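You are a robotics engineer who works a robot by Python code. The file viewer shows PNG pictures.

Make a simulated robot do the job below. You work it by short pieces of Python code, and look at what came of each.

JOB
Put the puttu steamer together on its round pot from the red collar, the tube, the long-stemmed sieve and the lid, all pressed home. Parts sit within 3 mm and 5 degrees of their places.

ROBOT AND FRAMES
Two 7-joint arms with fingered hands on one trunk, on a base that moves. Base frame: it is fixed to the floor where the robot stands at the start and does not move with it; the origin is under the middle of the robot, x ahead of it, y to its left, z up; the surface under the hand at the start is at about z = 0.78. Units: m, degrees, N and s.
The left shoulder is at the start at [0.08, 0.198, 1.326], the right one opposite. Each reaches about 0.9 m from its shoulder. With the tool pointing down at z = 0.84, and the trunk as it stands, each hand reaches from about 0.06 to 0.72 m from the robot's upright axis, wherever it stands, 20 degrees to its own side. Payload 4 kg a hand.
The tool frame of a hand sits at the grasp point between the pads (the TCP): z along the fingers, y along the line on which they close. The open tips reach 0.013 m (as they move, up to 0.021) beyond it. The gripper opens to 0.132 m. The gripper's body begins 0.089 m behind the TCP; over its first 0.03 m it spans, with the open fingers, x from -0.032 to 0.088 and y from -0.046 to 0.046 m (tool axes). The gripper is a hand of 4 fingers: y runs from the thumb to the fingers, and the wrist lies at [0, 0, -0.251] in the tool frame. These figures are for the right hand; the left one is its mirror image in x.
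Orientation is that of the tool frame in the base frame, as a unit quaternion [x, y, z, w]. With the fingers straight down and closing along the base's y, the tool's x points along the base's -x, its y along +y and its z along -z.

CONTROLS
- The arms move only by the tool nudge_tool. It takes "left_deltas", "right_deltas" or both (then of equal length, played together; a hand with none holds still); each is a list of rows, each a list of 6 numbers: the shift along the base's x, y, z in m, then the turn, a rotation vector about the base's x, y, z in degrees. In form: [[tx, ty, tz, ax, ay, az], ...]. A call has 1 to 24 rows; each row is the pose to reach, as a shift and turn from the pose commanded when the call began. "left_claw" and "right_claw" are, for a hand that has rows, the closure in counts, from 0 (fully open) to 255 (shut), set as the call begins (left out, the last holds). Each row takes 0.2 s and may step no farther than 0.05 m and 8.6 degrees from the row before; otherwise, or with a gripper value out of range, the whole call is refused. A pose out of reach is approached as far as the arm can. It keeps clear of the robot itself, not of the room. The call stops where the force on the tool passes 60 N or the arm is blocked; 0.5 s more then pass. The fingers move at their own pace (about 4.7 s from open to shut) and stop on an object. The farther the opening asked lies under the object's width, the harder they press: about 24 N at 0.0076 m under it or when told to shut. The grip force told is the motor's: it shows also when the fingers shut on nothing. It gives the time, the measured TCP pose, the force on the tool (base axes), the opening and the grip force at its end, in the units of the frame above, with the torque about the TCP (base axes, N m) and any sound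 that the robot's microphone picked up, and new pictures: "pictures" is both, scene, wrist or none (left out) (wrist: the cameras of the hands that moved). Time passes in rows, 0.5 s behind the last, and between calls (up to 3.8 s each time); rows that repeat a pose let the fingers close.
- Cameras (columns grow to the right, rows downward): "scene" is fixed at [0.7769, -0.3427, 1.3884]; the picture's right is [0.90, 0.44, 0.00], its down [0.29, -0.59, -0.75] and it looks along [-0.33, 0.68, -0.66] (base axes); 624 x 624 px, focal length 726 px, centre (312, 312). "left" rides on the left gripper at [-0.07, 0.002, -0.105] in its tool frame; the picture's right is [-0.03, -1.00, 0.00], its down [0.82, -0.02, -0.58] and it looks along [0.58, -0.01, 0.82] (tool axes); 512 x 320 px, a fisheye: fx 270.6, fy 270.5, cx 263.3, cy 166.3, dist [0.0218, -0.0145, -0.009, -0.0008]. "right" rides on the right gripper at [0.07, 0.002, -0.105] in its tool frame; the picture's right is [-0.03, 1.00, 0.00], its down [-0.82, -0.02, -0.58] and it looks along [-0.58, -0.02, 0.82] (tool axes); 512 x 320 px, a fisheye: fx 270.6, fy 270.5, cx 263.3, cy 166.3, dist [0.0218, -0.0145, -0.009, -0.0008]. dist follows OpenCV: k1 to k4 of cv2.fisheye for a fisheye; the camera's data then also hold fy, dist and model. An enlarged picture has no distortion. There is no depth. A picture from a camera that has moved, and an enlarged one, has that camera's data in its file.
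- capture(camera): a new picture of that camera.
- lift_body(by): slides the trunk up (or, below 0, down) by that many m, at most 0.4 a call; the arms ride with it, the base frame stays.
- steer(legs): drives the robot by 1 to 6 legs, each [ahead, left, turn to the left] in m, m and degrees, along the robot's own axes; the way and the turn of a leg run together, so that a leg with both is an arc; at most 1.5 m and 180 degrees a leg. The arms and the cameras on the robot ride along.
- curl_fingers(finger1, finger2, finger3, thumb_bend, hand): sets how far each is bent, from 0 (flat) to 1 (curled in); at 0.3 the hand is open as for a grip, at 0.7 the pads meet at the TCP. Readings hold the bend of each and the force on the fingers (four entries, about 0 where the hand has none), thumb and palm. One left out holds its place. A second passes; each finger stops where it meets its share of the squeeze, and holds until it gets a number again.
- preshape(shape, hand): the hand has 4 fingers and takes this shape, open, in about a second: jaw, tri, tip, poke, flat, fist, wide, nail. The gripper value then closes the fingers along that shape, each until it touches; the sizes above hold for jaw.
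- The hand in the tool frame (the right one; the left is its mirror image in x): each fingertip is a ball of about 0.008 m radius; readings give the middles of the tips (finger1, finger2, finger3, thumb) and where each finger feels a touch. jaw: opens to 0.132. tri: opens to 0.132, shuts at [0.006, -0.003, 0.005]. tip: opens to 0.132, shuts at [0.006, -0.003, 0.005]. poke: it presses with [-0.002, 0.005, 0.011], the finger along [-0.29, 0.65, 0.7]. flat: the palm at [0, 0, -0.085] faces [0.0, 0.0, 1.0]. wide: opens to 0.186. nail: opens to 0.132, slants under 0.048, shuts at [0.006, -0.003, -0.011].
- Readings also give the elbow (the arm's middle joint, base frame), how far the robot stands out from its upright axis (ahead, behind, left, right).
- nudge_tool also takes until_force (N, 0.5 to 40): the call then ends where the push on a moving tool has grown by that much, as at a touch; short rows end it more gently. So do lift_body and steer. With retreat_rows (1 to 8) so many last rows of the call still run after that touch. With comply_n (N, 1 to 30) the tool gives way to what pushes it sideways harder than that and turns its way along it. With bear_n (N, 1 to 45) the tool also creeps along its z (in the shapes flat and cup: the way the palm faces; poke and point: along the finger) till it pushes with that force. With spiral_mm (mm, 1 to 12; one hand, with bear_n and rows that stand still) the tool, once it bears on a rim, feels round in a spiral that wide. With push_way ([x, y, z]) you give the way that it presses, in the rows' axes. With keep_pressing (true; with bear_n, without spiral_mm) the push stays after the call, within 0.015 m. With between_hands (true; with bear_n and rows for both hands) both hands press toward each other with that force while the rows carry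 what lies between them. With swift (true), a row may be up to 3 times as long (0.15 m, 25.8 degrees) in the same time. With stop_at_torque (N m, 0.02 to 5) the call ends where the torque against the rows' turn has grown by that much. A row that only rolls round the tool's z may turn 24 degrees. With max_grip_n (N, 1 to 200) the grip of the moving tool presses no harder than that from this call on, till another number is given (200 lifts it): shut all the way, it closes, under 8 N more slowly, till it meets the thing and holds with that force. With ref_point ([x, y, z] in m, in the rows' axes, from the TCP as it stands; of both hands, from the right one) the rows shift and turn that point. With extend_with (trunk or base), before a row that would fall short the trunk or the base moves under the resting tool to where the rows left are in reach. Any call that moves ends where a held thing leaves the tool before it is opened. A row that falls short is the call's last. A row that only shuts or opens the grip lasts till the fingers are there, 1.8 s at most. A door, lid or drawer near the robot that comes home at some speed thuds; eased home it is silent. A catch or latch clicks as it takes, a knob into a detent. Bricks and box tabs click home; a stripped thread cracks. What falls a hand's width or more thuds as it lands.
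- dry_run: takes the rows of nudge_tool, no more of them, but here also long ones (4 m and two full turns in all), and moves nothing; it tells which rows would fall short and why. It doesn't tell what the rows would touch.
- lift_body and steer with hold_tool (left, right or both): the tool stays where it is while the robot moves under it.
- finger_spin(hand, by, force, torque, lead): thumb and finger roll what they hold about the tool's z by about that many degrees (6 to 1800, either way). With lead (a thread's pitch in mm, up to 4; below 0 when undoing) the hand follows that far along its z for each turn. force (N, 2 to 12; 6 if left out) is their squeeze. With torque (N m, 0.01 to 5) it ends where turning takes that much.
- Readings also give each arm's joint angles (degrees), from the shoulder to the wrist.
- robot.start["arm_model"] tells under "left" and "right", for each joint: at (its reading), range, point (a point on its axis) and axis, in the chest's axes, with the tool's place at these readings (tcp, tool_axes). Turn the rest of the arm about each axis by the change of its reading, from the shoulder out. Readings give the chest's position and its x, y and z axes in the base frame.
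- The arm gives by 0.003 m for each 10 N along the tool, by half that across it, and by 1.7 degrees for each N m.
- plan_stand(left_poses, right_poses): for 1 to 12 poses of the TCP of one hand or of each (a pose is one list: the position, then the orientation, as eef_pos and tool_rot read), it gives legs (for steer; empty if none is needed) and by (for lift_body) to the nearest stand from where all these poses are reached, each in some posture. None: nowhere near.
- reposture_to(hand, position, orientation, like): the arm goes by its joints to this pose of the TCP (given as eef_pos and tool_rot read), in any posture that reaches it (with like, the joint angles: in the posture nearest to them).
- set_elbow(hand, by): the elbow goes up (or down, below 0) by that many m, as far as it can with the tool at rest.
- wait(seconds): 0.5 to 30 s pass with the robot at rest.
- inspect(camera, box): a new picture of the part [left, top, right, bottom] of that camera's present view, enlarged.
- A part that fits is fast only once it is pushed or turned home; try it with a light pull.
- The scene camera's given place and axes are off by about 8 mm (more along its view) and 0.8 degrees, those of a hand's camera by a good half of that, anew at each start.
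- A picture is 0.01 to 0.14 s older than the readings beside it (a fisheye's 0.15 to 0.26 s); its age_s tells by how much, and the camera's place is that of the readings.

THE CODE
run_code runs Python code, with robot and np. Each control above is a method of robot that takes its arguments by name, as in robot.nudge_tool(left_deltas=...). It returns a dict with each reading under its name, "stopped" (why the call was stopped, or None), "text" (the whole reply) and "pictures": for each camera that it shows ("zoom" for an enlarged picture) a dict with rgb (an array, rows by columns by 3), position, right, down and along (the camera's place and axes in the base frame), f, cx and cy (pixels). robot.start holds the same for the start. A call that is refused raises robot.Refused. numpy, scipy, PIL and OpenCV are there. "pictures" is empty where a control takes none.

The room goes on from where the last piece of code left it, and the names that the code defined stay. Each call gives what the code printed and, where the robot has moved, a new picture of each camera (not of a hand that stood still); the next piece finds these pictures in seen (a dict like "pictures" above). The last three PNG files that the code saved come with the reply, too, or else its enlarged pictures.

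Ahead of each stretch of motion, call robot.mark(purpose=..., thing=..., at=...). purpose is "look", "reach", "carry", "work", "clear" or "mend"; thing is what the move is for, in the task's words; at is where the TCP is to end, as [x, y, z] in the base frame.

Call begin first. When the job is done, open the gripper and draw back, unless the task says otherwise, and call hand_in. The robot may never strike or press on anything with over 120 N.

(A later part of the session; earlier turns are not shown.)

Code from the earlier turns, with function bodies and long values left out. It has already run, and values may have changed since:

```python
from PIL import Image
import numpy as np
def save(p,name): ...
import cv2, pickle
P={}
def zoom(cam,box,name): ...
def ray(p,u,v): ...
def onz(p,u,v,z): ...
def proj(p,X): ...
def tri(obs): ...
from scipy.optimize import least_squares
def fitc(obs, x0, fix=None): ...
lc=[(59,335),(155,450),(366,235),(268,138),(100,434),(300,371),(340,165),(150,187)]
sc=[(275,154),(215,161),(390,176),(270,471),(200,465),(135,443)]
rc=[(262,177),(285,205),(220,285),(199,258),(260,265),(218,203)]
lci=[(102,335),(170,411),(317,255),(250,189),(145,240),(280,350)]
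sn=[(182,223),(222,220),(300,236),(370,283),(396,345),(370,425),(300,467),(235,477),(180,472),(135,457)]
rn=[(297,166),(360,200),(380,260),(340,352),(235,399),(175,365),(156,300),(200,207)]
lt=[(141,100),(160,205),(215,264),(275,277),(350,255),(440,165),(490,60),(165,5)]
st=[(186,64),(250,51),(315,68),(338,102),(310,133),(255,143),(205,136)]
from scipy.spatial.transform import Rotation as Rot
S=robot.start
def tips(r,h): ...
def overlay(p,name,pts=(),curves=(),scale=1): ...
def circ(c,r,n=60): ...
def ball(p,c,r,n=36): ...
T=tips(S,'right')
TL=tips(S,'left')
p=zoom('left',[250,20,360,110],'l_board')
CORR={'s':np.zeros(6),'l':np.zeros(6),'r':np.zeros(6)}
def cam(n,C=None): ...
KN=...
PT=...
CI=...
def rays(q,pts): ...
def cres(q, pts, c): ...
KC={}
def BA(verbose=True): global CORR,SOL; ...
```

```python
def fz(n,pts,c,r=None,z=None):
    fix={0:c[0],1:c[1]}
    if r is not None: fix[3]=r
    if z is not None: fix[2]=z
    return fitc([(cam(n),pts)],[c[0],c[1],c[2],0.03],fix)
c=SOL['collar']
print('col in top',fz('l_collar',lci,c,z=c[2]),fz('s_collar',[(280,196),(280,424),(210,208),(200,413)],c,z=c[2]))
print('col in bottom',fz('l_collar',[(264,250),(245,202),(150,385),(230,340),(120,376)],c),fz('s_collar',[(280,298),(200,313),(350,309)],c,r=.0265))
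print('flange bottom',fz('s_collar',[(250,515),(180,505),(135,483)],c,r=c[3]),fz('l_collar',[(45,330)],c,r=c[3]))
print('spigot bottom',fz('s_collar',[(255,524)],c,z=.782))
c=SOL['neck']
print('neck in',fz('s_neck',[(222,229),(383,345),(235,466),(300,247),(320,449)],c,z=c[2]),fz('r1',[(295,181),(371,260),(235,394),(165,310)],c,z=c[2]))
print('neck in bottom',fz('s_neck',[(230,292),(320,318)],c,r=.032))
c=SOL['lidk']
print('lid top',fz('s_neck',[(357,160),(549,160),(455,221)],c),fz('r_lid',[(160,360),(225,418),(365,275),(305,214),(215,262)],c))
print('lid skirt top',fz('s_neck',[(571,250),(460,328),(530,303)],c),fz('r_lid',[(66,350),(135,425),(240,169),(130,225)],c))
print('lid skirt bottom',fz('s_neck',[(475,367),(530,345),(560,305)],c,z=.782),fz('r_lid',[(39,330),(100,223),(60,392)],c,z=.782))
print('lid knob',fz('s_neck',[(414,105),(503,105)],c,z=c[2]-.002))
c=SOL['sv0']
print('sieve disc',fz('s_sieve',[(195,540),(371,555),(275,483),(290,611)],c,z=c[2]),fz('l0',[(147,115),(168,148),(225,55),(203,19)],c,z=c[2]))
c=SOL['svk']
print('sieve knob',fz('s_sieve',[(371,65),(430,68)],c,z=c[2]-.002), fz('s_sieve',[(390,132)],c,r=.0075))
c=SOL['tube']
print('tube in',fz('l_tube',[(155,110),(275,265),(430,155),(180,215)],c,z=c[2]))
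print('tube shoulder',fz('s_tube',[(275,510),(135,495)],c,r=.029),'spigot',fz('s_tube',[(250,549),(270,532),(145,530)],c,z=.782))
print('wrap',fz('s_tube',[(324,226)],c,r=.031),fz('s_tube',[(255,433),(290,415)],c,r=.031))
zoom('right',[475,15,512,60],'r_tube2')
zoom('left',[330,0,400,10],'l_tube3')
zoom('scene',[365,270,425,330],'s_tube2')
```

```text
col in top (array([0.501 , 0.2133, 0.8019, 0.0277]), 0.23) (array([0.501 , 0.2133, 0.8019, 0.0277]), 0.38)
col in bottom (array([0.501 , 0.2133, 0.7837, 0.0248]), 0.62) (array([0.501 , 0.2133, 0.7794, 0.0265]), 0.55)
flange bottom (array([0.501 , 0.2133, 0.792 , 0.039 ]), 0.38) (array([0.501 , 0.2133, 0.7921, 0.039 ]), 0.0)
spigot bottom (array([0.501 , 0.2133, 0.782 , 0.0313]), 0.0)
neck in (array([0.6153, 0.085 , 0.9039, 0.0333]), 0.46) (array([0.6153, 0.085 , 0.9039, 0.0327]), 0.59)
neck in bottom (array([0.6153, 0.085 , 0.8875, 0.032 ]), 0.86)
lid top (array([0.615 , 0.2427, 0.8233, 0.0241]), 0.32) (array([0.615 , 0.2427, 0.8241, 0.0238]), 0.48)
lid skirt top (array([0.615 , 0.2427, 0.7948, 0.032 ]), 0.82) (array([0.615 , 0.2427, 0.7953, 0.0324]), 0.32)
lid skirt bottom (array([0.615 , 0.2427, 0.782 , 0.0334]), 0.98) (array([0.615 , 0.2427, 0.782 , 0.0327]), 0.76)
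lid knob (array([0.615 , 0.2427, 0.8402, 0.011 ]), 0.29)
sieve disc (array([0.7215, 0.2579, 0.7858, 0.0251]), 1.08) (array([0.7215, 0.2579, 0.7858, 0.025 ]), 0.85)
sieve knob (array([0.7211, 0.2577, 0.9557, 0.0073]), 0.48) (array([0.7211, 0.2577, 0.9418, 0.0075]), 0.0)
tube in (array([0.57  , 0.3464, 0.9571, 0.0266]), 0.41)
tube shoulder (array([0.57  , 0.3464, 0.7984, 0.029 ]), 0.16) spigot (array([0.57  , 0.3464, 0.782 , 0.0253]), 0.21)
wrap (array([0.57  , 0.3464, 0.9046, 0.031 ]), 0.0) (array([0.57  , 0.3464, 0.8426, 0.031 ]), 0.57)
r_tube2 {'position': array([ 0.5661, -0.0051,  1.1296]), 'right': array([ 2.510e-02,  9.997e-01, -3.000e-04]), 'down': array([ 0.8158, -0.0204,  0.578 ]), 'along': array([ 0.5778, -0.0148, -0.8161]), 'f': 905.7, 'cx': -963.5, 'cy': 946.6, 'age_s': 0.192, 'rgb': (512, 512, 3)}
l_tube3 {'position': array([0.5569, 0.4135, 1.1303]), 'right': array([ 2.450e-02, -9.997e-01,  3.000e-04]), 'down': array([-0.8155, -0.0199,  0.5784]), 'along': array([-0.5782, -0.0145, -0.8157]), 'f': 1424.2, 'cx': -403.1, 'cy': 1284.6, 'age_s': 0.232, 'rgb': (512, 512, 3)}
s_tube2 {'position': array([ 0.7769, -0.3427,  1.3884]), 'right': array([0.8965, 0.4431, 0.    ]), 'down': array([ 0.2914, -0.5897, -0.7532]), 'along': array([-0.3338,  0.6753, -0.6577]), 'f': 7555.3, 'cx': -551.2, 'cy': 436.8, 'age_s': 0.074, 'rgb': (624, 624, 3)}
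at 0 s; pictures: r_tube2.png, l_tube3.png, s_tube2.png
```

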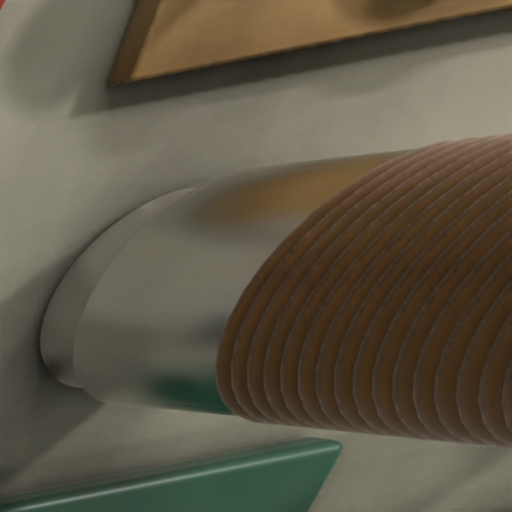

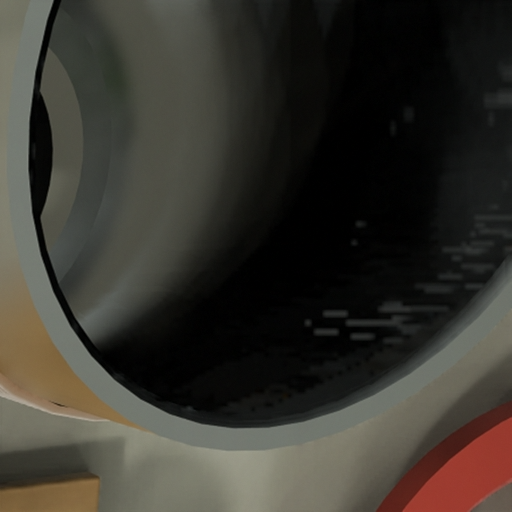

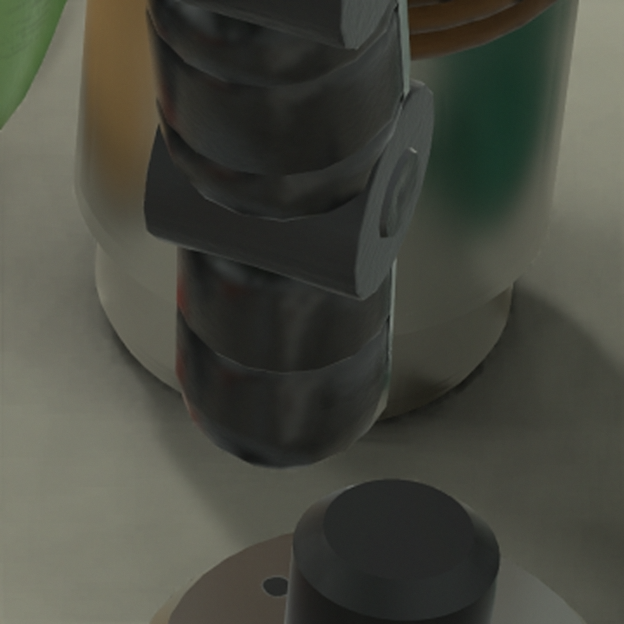

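```python
R0=Rot.from_quat([0,1,0,0])
def Q(yaw): return (Rot.from_euler('z',yaw,degrees=True)*R0).as_quat()
for yaw in (-30,-60):
    poses=[list(p)+list(Q(yaw)) for p in ([.501,.213,.81],[.615,.085,.92],[.57,.346,.93],[.615,.085,1.06],[.721,.258,.955],[.615,.085,1.275],[.615,.243,.83])]
    print(robot.plan_stand(left_poses=poses)['text'])
L0=np.array(S['left_eef_pos'])
for yaw in (-30,-60):
  for p in ([.501,.213,.81],[.615,.085,.92],[.57,.346,.93],[.721,.258,.955],[.721,.258,1.05],[.615,.085,1.275]):
    print(yaw,p,robot.dry_run(left_deltas=[list(np.array(p)-L0)+[0,0,yaw]])['text'])
print(onz(cam('l_board'),375,505,.3),onz(cam('r0'),97,70,.3),tri([(cam('l_board'),375,508),(cam('r0'),97,70)]))
print('table edge',onz(cam('l_board'),0,492,.782),onz(cam('l_board'),511,437,.782),onz(cam('r0'),2,200,.782))
print('base front',[np.round(onz(cam('r0'),40,178,z),3) for z in (0.05,.15,.25)])
```

```text
legs: None
by: None
legs: None
by: None
-30 [0.501, 0.213, 0.81] every row is in reach
left fingertips at the last pose, as now bent (base frame): [[0.553, 0.267, 0.805], [0.522, 0.285, 0.805], [0.448, 0.157, 0.805], [0.479, 0.139, 0.805]]
-30 [0.615, 0.085, 0.92] every row is in reach
left fingertips at the last pose, as now bent (base frame): [[0.667, 0.139, 0.915], [0.636, 0.157, 0.915], [0.562, 0.029, 0.915], [0.593, 0.011, 0.915]]
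-30 [0.57, 0.346, 0.93] every row is in reach
left fingertips at the last pose, as now bent (base frame): [[0.622, 0.4, 0.925], [0.591, 0.418, 0.925], [0.517, 0.29, 0.925], [0.548, 0.272, 0.925]]
-30 [0.721, 0.258, 0.955] left hand would fall short: row 1 (row 1: the arm is stretched; short by 0.01 m and 1.0 degrees; the last pose is in reach with the trunk moved by -0.05 m; with extend_with the robot looks for a place from which the rows are in reach)
left fingertips at the last pose, as now bent (base frame): [[0.773, 0.312, 0.95], [0.742, 0.33, 0.95], [0.668, 0.202, 0.95], [0.699, 0.184, 0.95]]
-30 [0.721, 0.258, 1.05] every row is in reach
left fingertips at the last pose, as now bent (base frame): [[0.773, 0.312, 1.045], [0.742, 0.33, 1.045], [0.668, 0.202, 1.045], [0.699, 0.184, 1.045]]
-30 [0.615, 0.085, 1.275] left hand would fall short: row 1 (row 1: joint 3, 6 at its end (1 is at the shoulder); short by 0.331 m and 23.0 degrees; the last pose is in reach with the trunk moved by 0.1 m; with extend_with the robot looks for a place from which the rows are in reach)
left fingertips at the last pose, as now bent (base frame): [[0.667, 0.139, 1.27], [0.636, 0.157, 1.27], [0.562, 0.029, 1.27], [0.593, 0.011, 1.27]]
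-60 [0.501, 0.213, 0.81] every row is in reach
left fingertips at the last pose, as now bent (base frame): [[0.574, 0.233, 0.805], [0.556, 0.264, 0.805], [0.428, 0.19, 0.805], [0.445, 0.159, 0.805]]
-60 [0.615, 0.085, 0.92] every row is in reach
left fingertips at the last pose, as now bent (base frame): [[0.688, 0.105, 0.915], [0.67, 0.136, 0.915], [0.542, 0.062, 0.915], [0.559, 0.031, 0.915]]
-60 [0.57, 0.346, 0.93] every row is in reach
left fingertips at the last pose, as now bent (base frame): [[0.643, 0.366, 0.925], [0.625, 0.397, 0.925], [0.497, 0.323, 0.925], [0.514, 0.292, 0.925]]
-60 [0.721, 0.258, 0.955] left hand would fall short: row 1 (row 1: the arm is stretched; short by 0.009 m and 2.0 degrees; the last pose is in reach with the trunk moved by -0.05 m; with extend_with the robot looks for a place from which the rows are in reach)
left fingertips at the last pose, as now bent (base frame): [[0.794, 0.278, 0.95], [0.776, 0.309, 0.95], [0.648, 0.235, 0.95], [0.665, 0.204, 0.95]]
-60 [0.721, 0.258, 1.05] every row is in reach
left fingertips at the last pose, as now bent (base frame): [[0.794, 0.278, 1.045], [0.776, 0.309, 1.045], [0.648, 0.235, 1.045], [0.665, 0.204, 1.045]]
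-60 [0.615, 0.085, 1.275] left hand would fall short: row 1 (row 1: joint 3, 6 at its end (1 is at the shoulder); short by 0.331 m and 46.0 degrees; no clear posture reaches the last pose from here; it does with the tool turned by [-4.0, -14.0, 0.0] degrees about the base axes; with extend_with the robot looks for a place from which the rows are in reach)
left fingertips at the last pose, as now bent (base frame): [[0.688, 0.105, 1.27], [0.67, 0.136, 1.27], [0.542, 0.062, 1.27], [0.559, 0.031, 1.27]]
[0.17537231 0.14383585 0.3       ] [0.16262997 0.12779859 0.3       ] (array([0.15307765, 0.13235805, 0.26906066]), [0.004856120154439081, 0.004856120154438998])
table edge [0.39799286 0.42977336 0.782     ] [0.42179461 0.2602825  0.782     ] [ 0.46573851 -0.03466776  0.782     ]
base front [array([0.217, 0.012, 0.05 ]), array([0.249, 0.011, 0.15 ]), array([0.281, 0.01 , 0.25 ])]
at 0 s; pictures: scene
```

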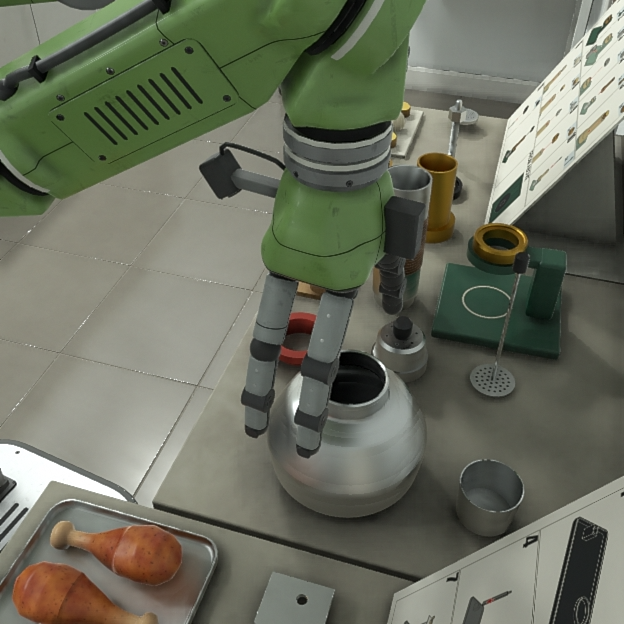

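```python
def ORI(yaw,tilt=0):
    # tilt>0: fingers lean toward the heading 'yaw'
    return Rot.from_euler('z',yaw,degrees=True)*Rot.from_euler('y',-tilt,degrees=True)*R0
def row(p0,r0,p,r): return [float(a) for a in list(np.array(p)-p0)+list((r*r0.inv()).as_rotvec(degrees=True))]
RP0=np.array(S['right_eef_pos'])
for p,y,t in (([.49,-.14,1.06],55,30),([.50,-.15,1.07],50,25)):
    print(robot.dry_run(right_deltas=[row(RP0,R0,p,ORI(y,t))])['text'])
for y,t in ((-10,30),(0,35),(-20,25),(-10,45)):
    seq=[([.501,.213,.81],-40,0),([.615,.085,.92],-40,0),([.57,.346,.93],-40,0),([.615,.085,1.08],-40,0),([.615,.085,1.12],-40,0),([.721,.258,.955],y,t),([.72,.25,1.1],y,t),([.615,.085,1.28],y,t),([.615,.085,1.09],y,t),([.615,.243,.83],-40,0)]
    print(y,t,robot.dry_run(left_deltas=[row(L0,R0,p,ORI(a,b)) for p,a,b in seq])['text'])
```

```text
every row is in reach
right fingertips at the last pose, as now bent (base frame): [[0.419, -0.11, 1.049], [0.437, -0.084, 1.067], [0.558, -0.169, 1.067], [0.54, -0.194, 1.049]]
every row is in reach
right fingertips at the last pose, as now bent (base frame): [[0.431, -0.115, 1.06], [0.452, -0.09, 1.075], [0.566, -0.185, 1.075], [0.545, -0.21, 1.06]]
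-10 30 left hand would fall short: row 8, 9 (row 8: the arm would meet the other arm; short by 0.066 m and 0.0 degrees; another posture of the arm reaches the last pose; with extend_with the robot looks for a place from which the rows are in reach)
left fingertips at the last pose, as now bent (base frame): [[0.676, 0.287, 0.825], [0.648, 0.31, 0.825], [0.553, 0.197, 0.825], [0.581, 0.174, 0.825]]
0 35 left hand would fall short: row 8, 9 (row 8: the arm would meet the other arm; short by 0.064 m and 0.0 degrees; another posture of the arm reaches the last pose; with extend_with the robot looks for a place from which the rows are in reach)
left fingertips at the last pose, as now bent (base frame): [[0.676, 0.287, 0.825], [0.648, 0.31, 0.825], [0.553, 0.197, 0.825], [0.581, 0.174, 0.825]]
-20 25 left hand would fall short: row 8, 9 (row 8: the arm would meet the other arm; short by 0.062 m and 0.0 degrees; another posture of the arm reaches the last pose; with extend_with the robot looks for a place from which the rows are in reach)
left fingertips at the last pose, as now bent (base frame): [[0.676, 0.287, 0.825], [0.648, 0.31, 0.825], [0.553, 0.197, 0.825], [0.581, 0.174, 0.825]]
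-10 45 left hand would fall short: row 8, 9 (row 8: the arm would meet the other arm; short by 0.064 m and 0.0 degrees; another posture of the arm reaches the last pose; with extend_with the robot looks for a place from which the rows are in reach)
left fingertips at the last pose, as now bent (base frame): [[0.676, 0.287, 0.825], [0.648, 0.31, 0.825], [0.553, 0.197, 0.825], [0.581, 0.174, 0.825]]
at 0 s; pictures: scene
```

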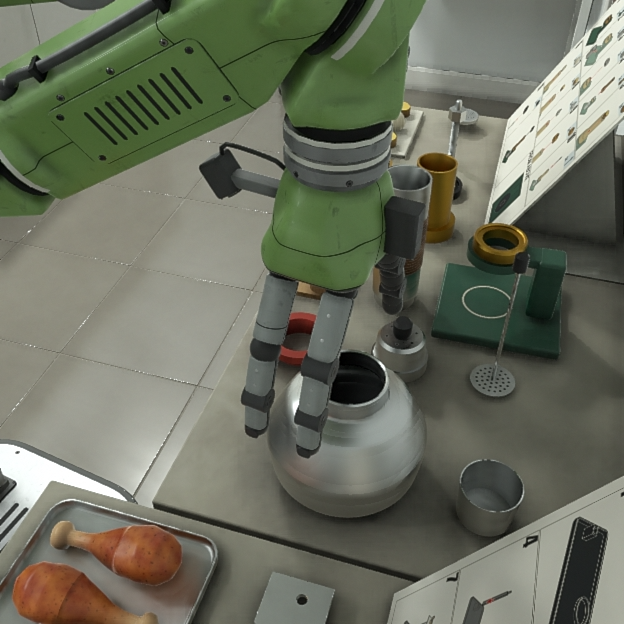

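```python
from scipy.spatial.transform import Slerp
from scipy.interpolate import BSpline
ST=dict(S)
def pose(h): return np.array(ST[h+'_eef_pos']),Rot.from_quat(ST[h+'_tool_rot'])
def upd(r,h='left',full=False):
    ST.update({k:v for k,v in r.items() if k!='pictures'})
    p,R=pose(h)
    print('t',r.get('clock'),'stop',r['stopped'],'| pos',p,'ypr',np.round((R*R0.inv()).as_euler('ZYX',degrees=True),1),'F',r[h+'_wrist_force'],'T',r[h+'_wrist_torque'],'gap',r[h+'_finger_gap'],'grip',r[h+'_finger_force'],'ff',r[h+'_finger forces'])
    if full: print(r['text'])
    return r
def rows_path(h,ctrl,R1=None,v=0.2,w=32,rspan=(0,1),nmin=2):
    p0,r0=pose(h);C=np.array([p0]+[np.array(c,float) for c in ctrl]);k=min(2,len(C)-1)
    kn=np.r_[[0]*k,np.linspace(0,1,len(C)-k+1),[1]*k];X=BSpline(kn,C,k)(np.linspace(0,1,400))
    s=np.r_[0,np.cumsum(np.linalg.norm(np.diff(X,axis=0),axis=1))];Lg=s[-1]
    rv=np.zeros(3) if R1 is None else (R1*r0.inv()).as_rotvec(degrees=True)
    for n in range(nmin,25):
        t=np.arange(0,n+1)/n;a=0.25
        e=np.where(t<a,t*t/(2*a*(1-a)),np.where(t>1-a,1-(1-t)**2/(2*a*(1-a)),(t-a/2)/(1-a)))
        Pp=np.stack([np.interp(e*Lg,s,X[:,i]) for i in range(3)],1)-p0
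        er=np.clip((e-rspan[0])/(rspan[1]-rspan[0]),0,1);Rr=np.outer(er,rv)
        if np.linalg.norm(np.diff(Pp,axis=0),axis=1).max()<=v*.2 and np.linalg.norm(np.diff(Rr,axis=0),axis=1).max()<=w*.2: break
    return np.round(np.c_[Pp,Rr][1:],5).tolist()
y,t=-10,30
seq=[([.4875,.4118,1.0262],0,0),([.501,.213,.81],-40,0),([.615,.085,.92],-40,0),([.57,.346,.93],-40,0),([.615,.085,1.08],-40,0),([.615,.085,1.12],-40,0),([.721,.258,.955],y,t),([.72,.25,1.1],y,t),([.615,.085,1.28],y,t),([.615,.085,1.09],y,t),([.615,.243,.83],-40,0),([.615,.085,1.12],-40,0)]
print(robot.dry_run(left_deltas=[row(L0,R0,p,ORI(a,b)) for p,a,b in seq],right_deltas=[row(RP0,R0,[.49,-.14,1.06],ORI(55,30))]*len(seq))['text'])
rr=rows_path('right',[[.49,-.14,1.06]],ORI(55,30),w=40);print(len(rr))
robot.mark(purpose='clear',thing='round pot',at=[.49,-.14,1.06])
r=upd(robot.nudge_tool(right_deltas=rr),'right',True)
```

```text
every row is in reach
left fingertips at the last pose, as now bent (base frame): [[0.676, 0.129, 1.115], [0.648, 0.152, 1.115], [0.553, 0.039, 1.115], [0.581, 0.016, 1.115]]
right fingertips at the last pose, as now bent (base frame): [[0.419, -0.11, 1.049], [0.437, -0.084, 1.067], [0.558, -0.169, 1.067], [0.54, -0.194, 1.049]]
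11
t 2.7 stop None | pos [ 0.4884 -0.142   1.0624] ypr [ 54.8 -30.    0.1] F [0.3, -0.5, 0.6] T [0.01, 0.0, 0.0] gap 0.1317 grip 0.2 ff [0.0, 0.0, 0.0, 0.0, 0.0, 0.0]
clock: 2.7
left_eef_pos: [0.4874, 0.4114, 1.0266]
left_tool_rot: [0.0, 1.0, -0.001, -0.001]
left_wrist_force: [-0.3, 0.5, 0.1]
left_wrist_torque: [-0.01, -0.02, -0.01]
left_finger_gap: 0.1318
left_finger_force: 0.0
left_shape: jaw
left_bend: [0.3, 0.3, 0.3, 0.3]
left_finger forces: [0.0, 0.1, 0.0, 0.0, 0.0, 0.1]
left_fingertips: [[-0.0181, 0.074, 0.0049], [0.0174, 0.0741, 0.0049], [0.0179, -0.0735, 0.0048], [-0.0187, -0.074, 0.0053]]
left_joint angles: [27.7, -0.5, 83.7, 33.4, 69.1, -158.3, 131.3]
left_elbow: [0.2308, 0.2781, 1.173]
right_eef_pos: [0.4884, -0.142, 1.0624]
right_tool_rot: [-0.445, 0.857, 0.12, 0.229]
right_wrist_force: [0.3, -0.5, 0.6]
right_wrist_torque: [0.01, 0.0, 0.0]
right_finger_gap: 0.1317
right_finger_force: 0.2
right_shape: jaw
right_bend: [0.3, 0.3, 0.3, 0.3]
right_finger forces: [0.0, 0.0, 0.0, 0.0, 0.0, 0.0]
right_fingertips: [[0.0183, 0.0743, 0.0057], [-0.0185, 0.0742, 0.0047], [-0.0186, -0.0735, 0.0052], [0.0181, -0.074, 0.0048]]
right_joint angles: [8.0, -17.1, 66.5, 87.4, 135.2, 165.0, -29.2]
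right_elbow: [0.179, -0.2122, 1.0814]
right joints allow a turn about the tool's z of: [200.0, -160.0]
trunk travel left (down, up): [-0.735, 0.105]
robot x, y, heading: [0.0056, 0.0005, 0.1]
stands out: [0.583, 0.275, 0.495, 0.3]
chest position: [0.0023, 0.0006, 1.3244]
chest axes: [[1.0, 0.0, -0.0021], [0.0, 1.0, -0.0006], [0.0021, 0.0006, 1.0]]
at 3 s; pictures: scene, right
```

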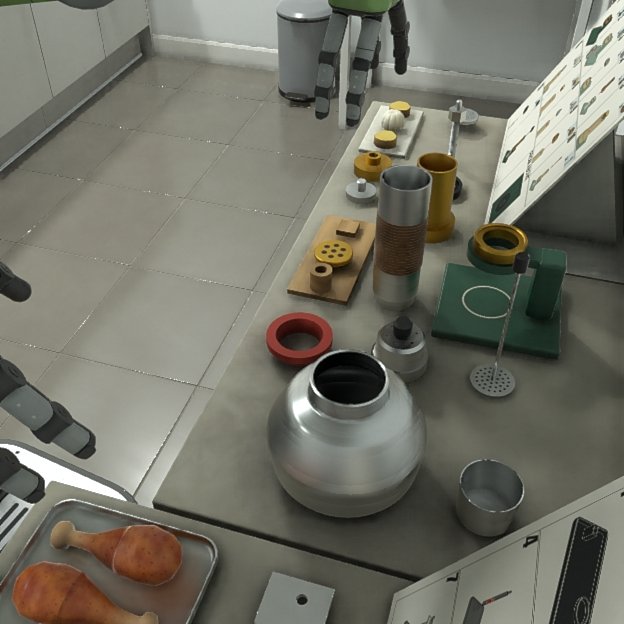

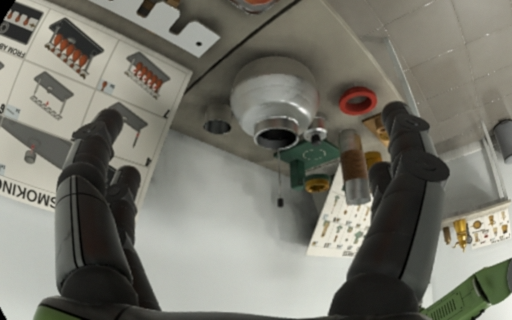

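```python
def zoom(c,box,name):
    r=robot.inspect(camera=c,box=[int(b) for b in box]); P[name]=r['pictures']['zoom']; return P[name]
def model():
    o=[circ(SOL[k],SOL[k][3],40) for k in ('collar','neck','tube','wring')]
    return o
zoom('scene',[255,290,435,440],'s2'); overlay(cam('s2'),'a.png',[SOL[k] for k in PT],model())
zoom('right',[245,80,380,210],'r2'); overlay(cam('r2'),'b.png',[SOL[k] for k in PT],model(),scale=2)
TL2=tips(ST,'left')
zoom('scene',[280,40,480,310],'s3'); overlay(cam('s3'),'c.png',[SOL[k] for k in PT],model()+[ball(cam('s3'),t,.008,16) for t in TL2],scale=2)
```

```text
at 3 s; pictures: a.png, b.png, c.png
```

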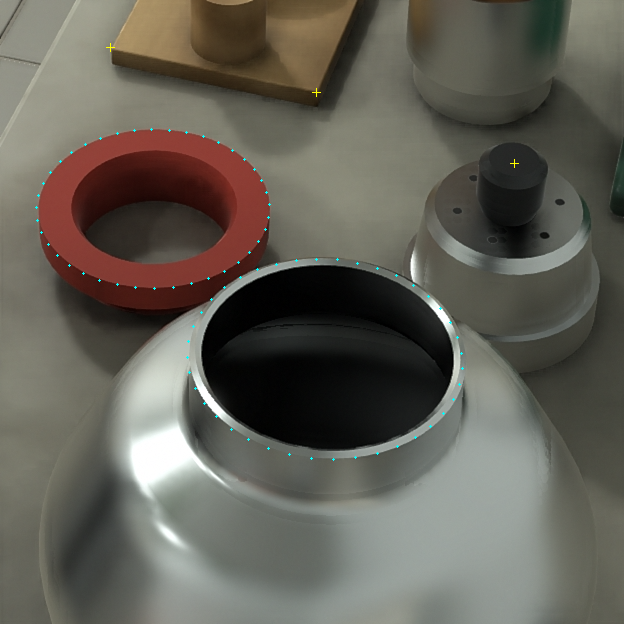

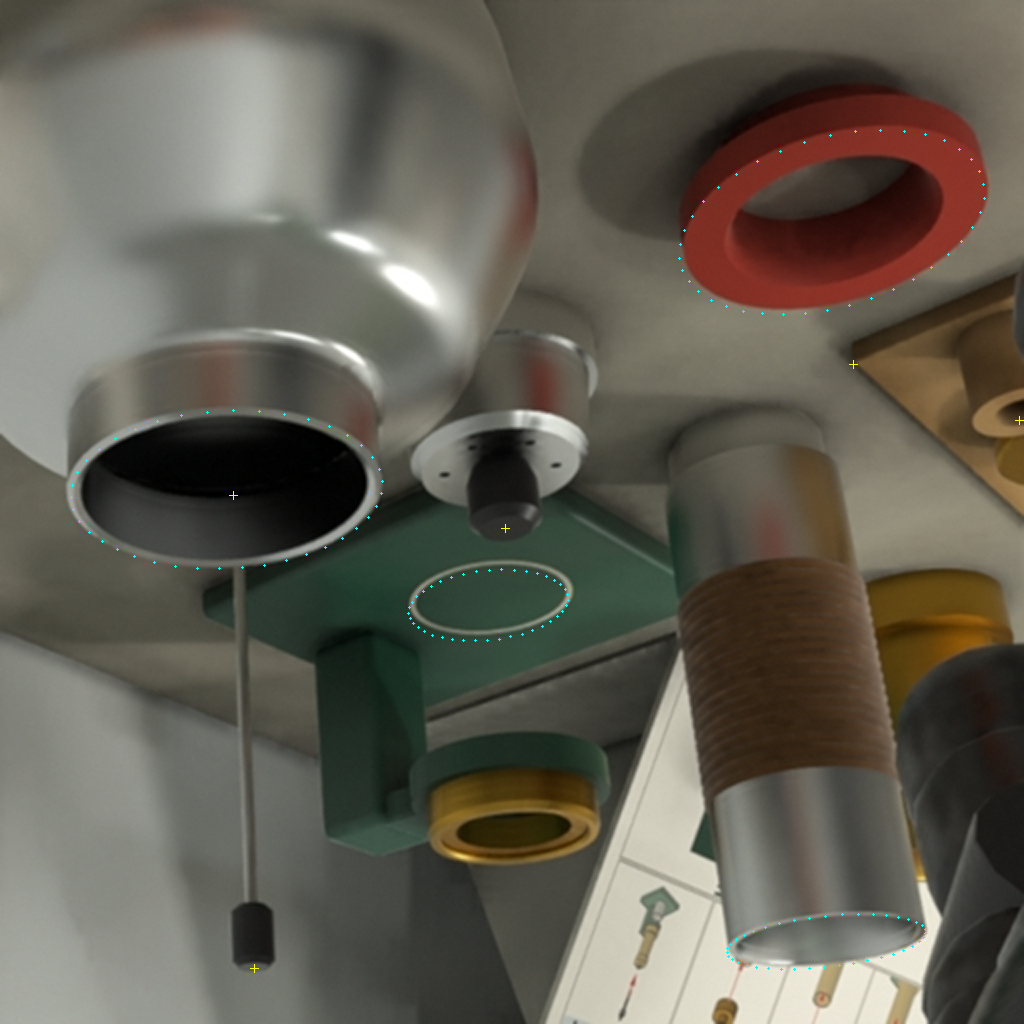

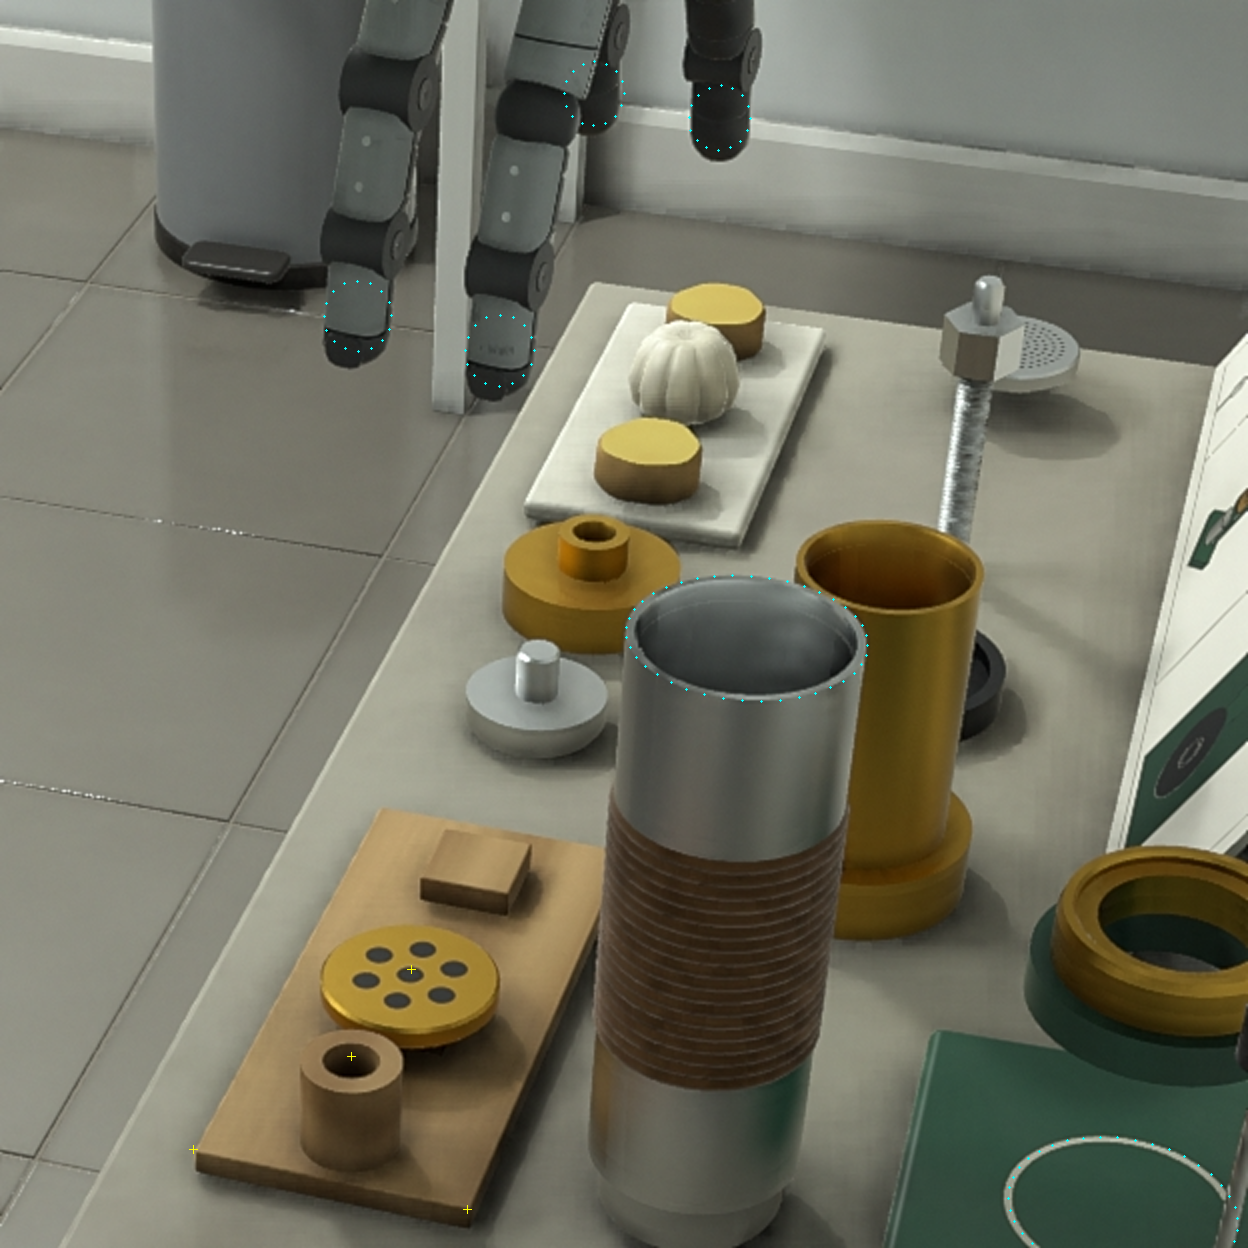

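```python
h2=lambda L:[(u/2,v/2) for u,v in L]
KN+= [('s3',TL2[0],720/2,127/2,2),('s3',TL2[1],592/2,102/2,2.5),('s3',TL2[2],357/2,328/2,2.5),('s3',TL2[3],499/2,360/2,2.5)]
PT['gold']+=[('s3',411/2,975/2)];PT['peg']+=[('s3',351/2,1060/2)];PT['bc1']+=[('s3',470/2,1211/2),('r2',853/2,359/2)];PT['bc2']+=[('s3',195/2,1153/2)]
PT['lidk']+=[('r2',505/2,526/2)];PT['svk']+=[('r2',254/2,967/2)]
CI['collar'][1].extend([('s2',[(37,207),(152,129),(270,205),(152,288),(70,155),(238,152),(70,263),(238,262)]),('r2',h2([(684,250),(785,309),(987,190),(870,124),(760,152),(900,283)]))])
CI['neck'][1].extend([('s2',[(190,355),(326,258),(464,360),(326,459),(230,429),(424,429),(230,287),(424,288)]),('r2',h2([(67,490),(225,410),(382,485),(220,567),(115,434),(335,432),(115,546),(335,543)]))])
CI['tube'][1].extend([('s3',h2([(626,635),(745,575),(867,642),(750,701),(660,595),(835,598),(660,680),(835,683)])),('r2',h2([(728,950),(926,928),(825,914),(830,965)]))])
CI['wring'][1].extend([('r2',h2([(411,604),(490,562),(572,590),(490,632)]))])
BA()
c=SOL['collar']
robot.mark(purpose='reach',thing='red collar',at=[c[0],c[1],.81])
rr=rows_path('left',[[.49,.21,1.03],[c[0],c[1],.855]],ORI(-40),rspan=(0,.8));print(len(rr))
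r=upd(robot.nudge_tool(left_deltas=rr,left_claw=70));print(r['left_fingertips'],r['left_joint angles'])
```

```text
s [5.3 2.6 3.8] [-0.32  0.56  0.34]
l [-0.4  0.7  1. ] [-0.47  0.02 -0.01]
r [ 6.7  1.  -4.4] [-0.21  0.11 -0.18]
gold [0.4713 0.3769 0.8044] [0.8 1.  1.2]
peg [0.4792 0.3192 0.8164] [0.7 0.9 1. ]
bc1 [0.5203 0.3071 0.7863] [0.7 0.9 1.1]
bc2 [0.4422 0.296  0.7872] [0.8 1.  1.2]
sv0 [0.7219 0.258  0.7856] [0.8 1.2 1.6]
lidk [0.6152 0.2425 0.8424] [0.6 1.  1.1]
svk [0.7218 0.2584 0.9583] [0.8 1.7 1.3]
collar [0.5008 0.2132 0.8018 0.0391] [0.6 0.9 1.  0.2]
neck [0.6156 0.0846 0.9046 0.0357] [0.4 0.7 0.8 0.2]
tube [0.5699 0.3469 0.9579 0.0289] [0.5 0.6 0.7 0.2]
wring [0.6816 0.3771 0.7935 0.0306] [0.8 1.6 1.5 0.5]
[]
11
t 5.9 stop None | pos [0.5    0.2121 0.8543] ypr [-40.    0.    0.4] F [-0.5, -1.1, 0.0] T [0.03, -0.01, 0.01] gap 0.0932 grip 0.1 ff [0.0, 0.0, 0.1, 0.0, 0.0, 0.0]
[[-0.0182, 0.0566, 0.0043], [0.0178, 0.0567, 0.0047], [0.0185, -0.0563, 0.0049], [-0.0184, -0.0564, 0.0049]] [1.8, -12.1, 58.9, 56.2, 45.9, -128.7, 94.4]
at 6 s; pictures: scene, left
```

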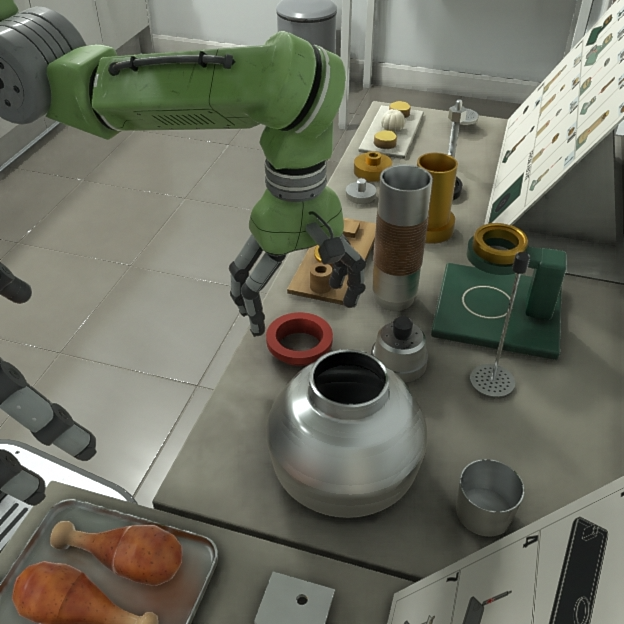

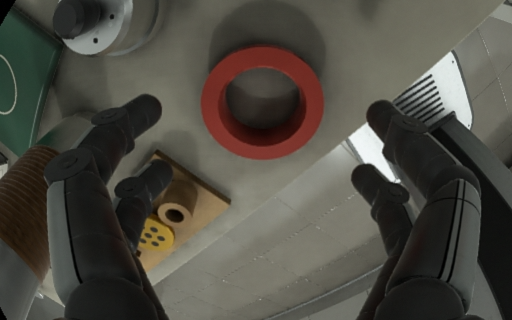

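```python
TL3=tips(ST,'left')
zoom('left',[185,30,340,175],'l4'); overlay(cam('l4'),'a.png',[SOL[k] for k in PT],model(),scale=2)
zoom('scene',[220,230,380,390],'s4'); overlay(cam('s4'),'b.png',[],model()+[ball(cam('s4'),t,.008,16) for t in TL3])
zoom('right',[290,60,410,180],'r4'); overlay(cam('r4'),'c.png',[],model()+[ball(cam('r4'),t,.008,16) for t in TL3],scale=2)
```

```text
at 6 s; pictures: a.png, b.png, c.png
```

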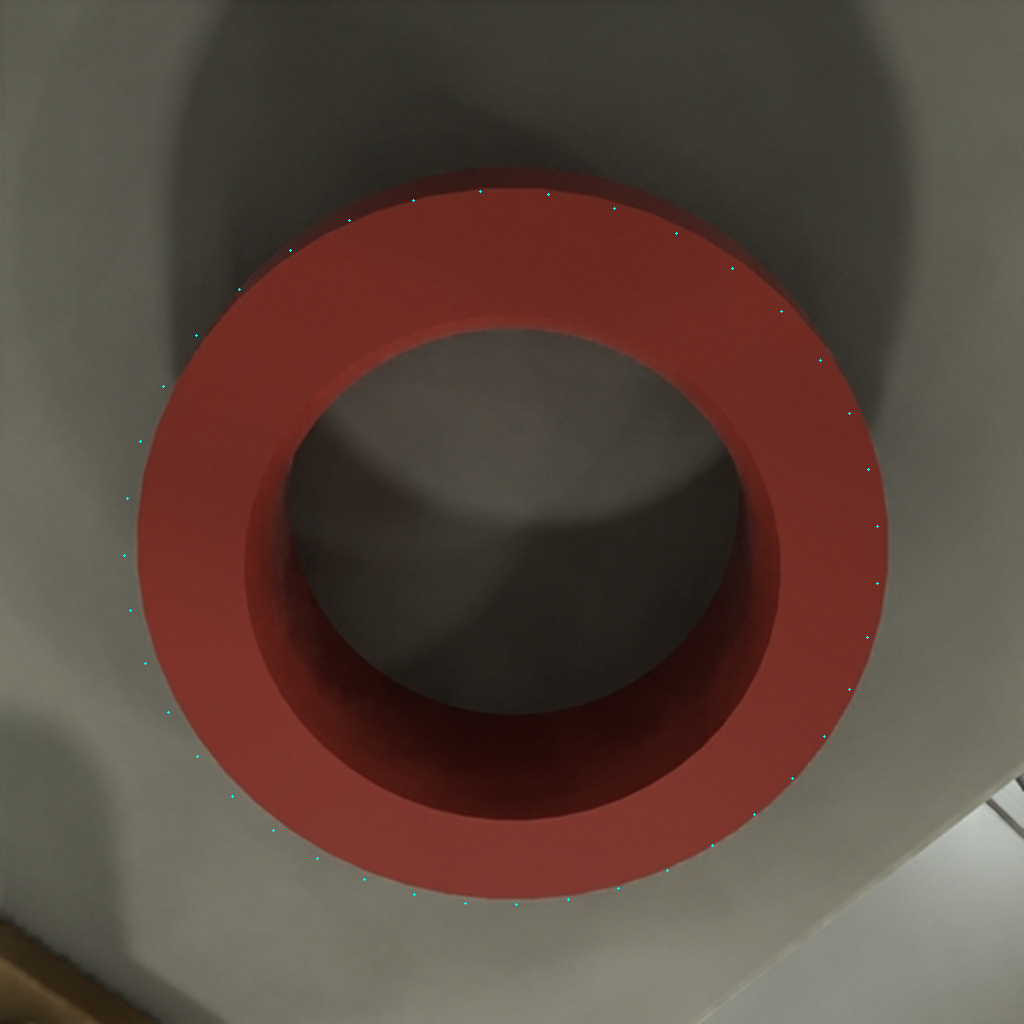

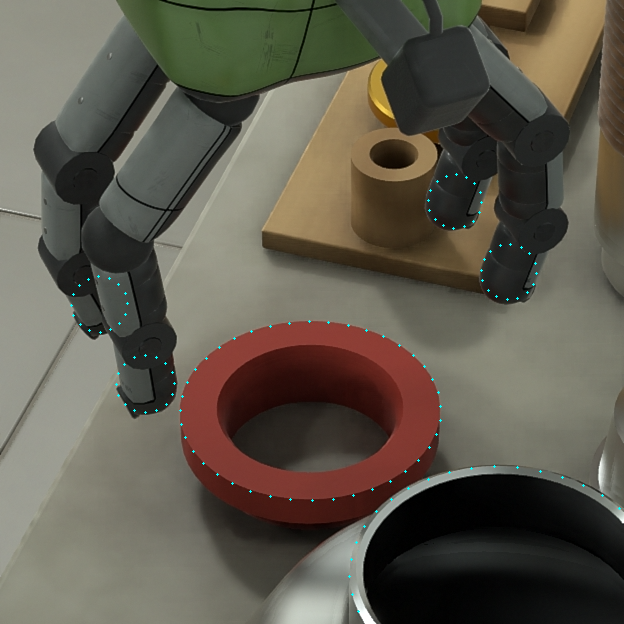

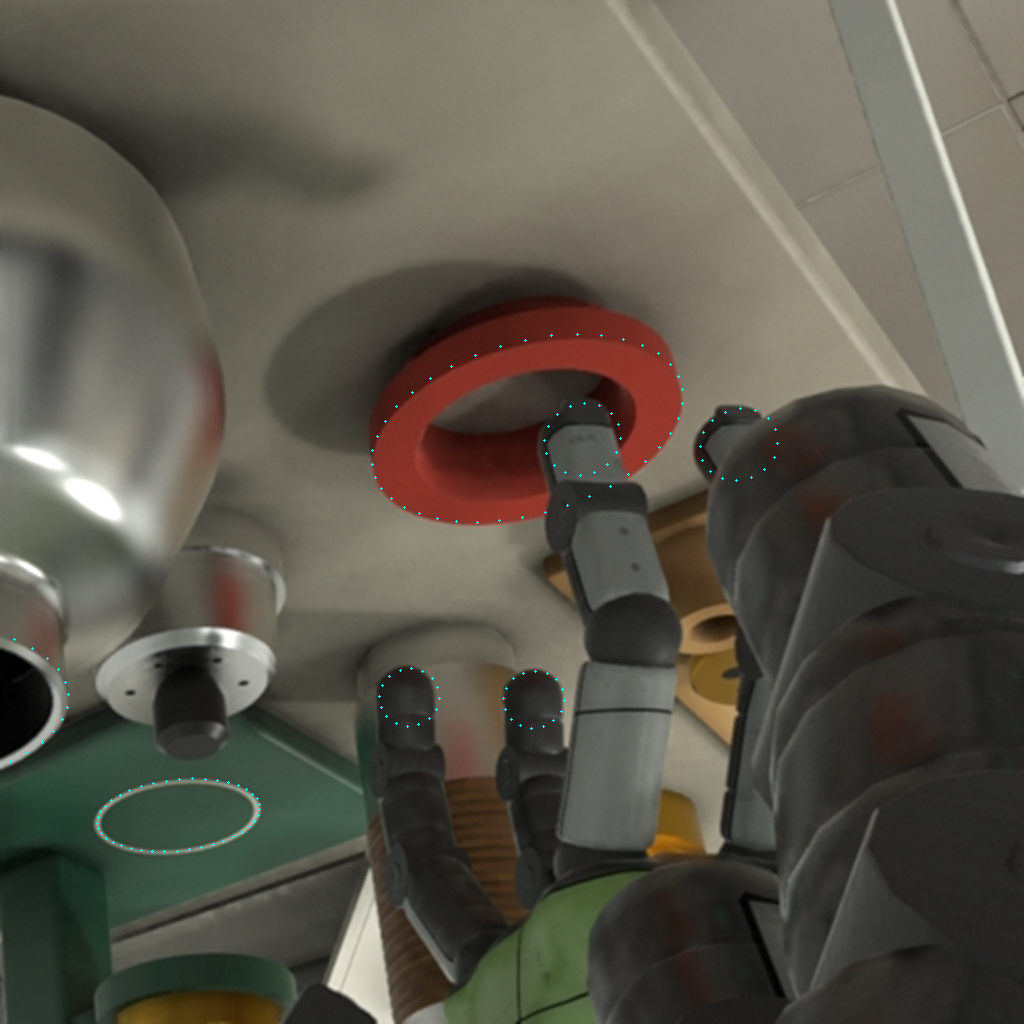

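```python
CI['collar'][1].append(('l4',h2([(137,545),(512,187),(888,545),(512,899),(250,283),(775,283),(250,799),(775,799)])))
KN+=[('r4',TL3[0],407/2,697/2,1.5),('r4',TL3[1],534/2,700/2,1.5),('s4',TL3[0],509,275,2),('s4',TL3[1],453,202,2)]
BA()
c=SOL['collar']
print(fitc([(cam('l4'),h2([(245,570),(780,570),(515,820),(512,315)]))],c,{2:c[2]}),fitc([(cam('l4'),h2([(286,495),(740,495),(515,714)]))],c,{2:.782}))
robot.mark(purpose='reach',thing='red collar',at=[c[0],c[1],.802])
rr=rows_path('left',[[c[0],c[1],.802]],ORI(-40),v=.09)
r=upd(robot.nudge_tool(left_deltas=rr))
r=upd(robot.nudge_tool(left_deltas=[[0]*6],left_claw=255));print(r['left_fingertips'])
```

```text
s [5.6 2.3 3.1] [-0.33  0.52  0.36]
l [-1.4  1.   0.9] [-0.52  0.21  0.02]
r [ 6.6  1.1 -4.5] [-0.21  0.13 -0.21]
gold [0.4709 0.3767 0.8046] [0.7 0.8 1. ]
peg [0.4789 0.319  0.8166] [0.6 0.7 0.9]
bc1 [0.52   0.3069 0.7865] [0.5 0.8 0.9]
bc2 [0.4419 0.2956 0.7876] [0.7 0.8 1.1]
sv0 [0.7218 0.258  0.7858] [0.7 1.  1.4]
lidk [0.615  0.2424 0.8426] [0.4 0.9 0.9]
svk [0.7218 0.2586 0.9583] [0.8 1.6 1.2]
collar [0.5005 0.2125 0.8021 0.039 ] [0.4 0.6 0.7 0.2]
neck [0.6156 0.0846 0.9047 0.0357] [0.4 0.6 0.7 0.2]
tube [0.5697 0.3471 0.9579 0.029 ] [0.4 0.6 0.5 0.2]
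wring [0.6814 0.3772 0.7934 0.0306] [0.7 1.5 1.3 0.5]
[('KN', 's4', array([-0. , -1.6])), ('sv0', 's_sieve', array([ 0.3, -1.6]))]
(array([0.5004, 0.2125, 0.8021, 0.0278]), 0.02) (array([0.5013, 0.2119, 0.782 , 0.0258]), 0.0)
t 7.1 stop None | pos [0.5007 0.2124 0.8035] ypr [-40.   -0.1  -0.2] F [0.0, 0.7, 0.3] T [-0.01, 0.02, 0.0] gap 0.0932 grip 0.0 ff [0.0, 0.0, 0.1, 0.0, 0.1, 0.1]
t 9.1 stop None | pos [0.5004 0.2124 0.8034] ypr [-39.9  -0.1  -0.1] F [1.1, 0.1, -0.2] T [-0.03, 0.02, 0.01] gap 0.0629 grip 24.0 ff [21.0, 21.7, 20.2, 0.0, 21.5, 0.0]
[[-0.0182, 0.0388, 0.0053], [0.0178, 0.0381, 0.0048], [0.0182, -0.0397, 0.0052], [-0.0191, -0.0403, 0.0055]]
at 9 s; pictures: scene, left
```

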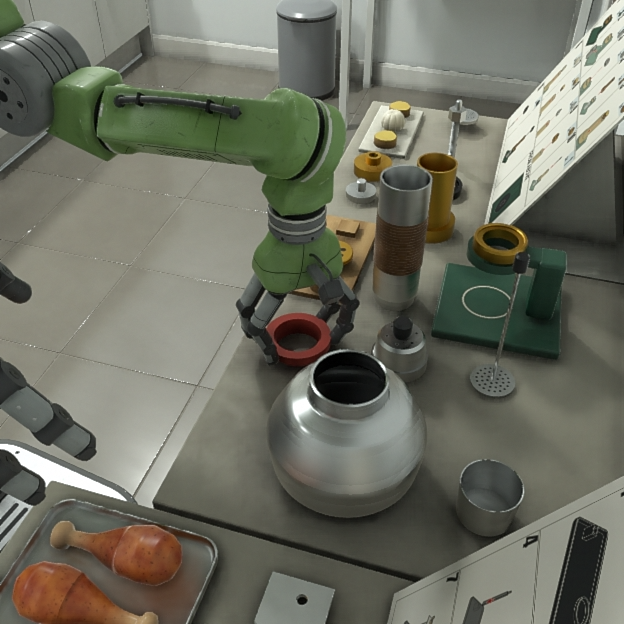

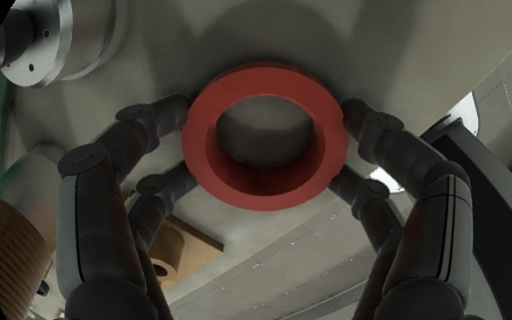

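```python
N=SOL['neck'].copy()
robot.mark(purpose='carry',thing='red collar',at=[N[0],N[1],.916])
rr=rows_path('left',[[.5004,.2124,.965],[N[0],N[1],.97],[N[0],N[1],.936]],ORI(-40));print(len(rr))
r=upd(robot.nudge_tool(left_deltas=rr));print(r['left_fingertips'])
p,R=pose('left');cc_=p+[0,0,-.0013]
def m2(): return [circ(N,N[3],40),circ(cc_,.039,40),circ(cc_-[0,0,.02],.0315,40)]
zoom('left',[165,35,365,225],'l5'); overlay(cam('l5'),'a.png',[],m2(),scale=2)
zoom('scene',[290,305,415,430],'s5'); overlay(cam('s5'),'b.png',[],m2())
zoom('right',[235,105,320,190],'r5'); overlay(cam('r5'),'c.png',[],m2(),scale=2)
```

```text
11
t 11.7 stop None | pos [0.615  0.0865 0.9355] ypr [-40.   -0.1  -0.1] F [-0.3, 0.0, 0.5] T [-0.01, 0.04, 0.0] gap 0.0625 grip 23.7 ff [21.3, 22.0, 20.4, 0.0, 21.7, 0.0]
[[-0.0182, 0.0388, 0.0053], [0.0178, 0.0381, 0.0048], [0.0182, -0.0397, 0.0052], [-0.0191, -0.0403, 0.0055]]
at 12 s; pictures: scene, left, a.png, b.png, c.png
```

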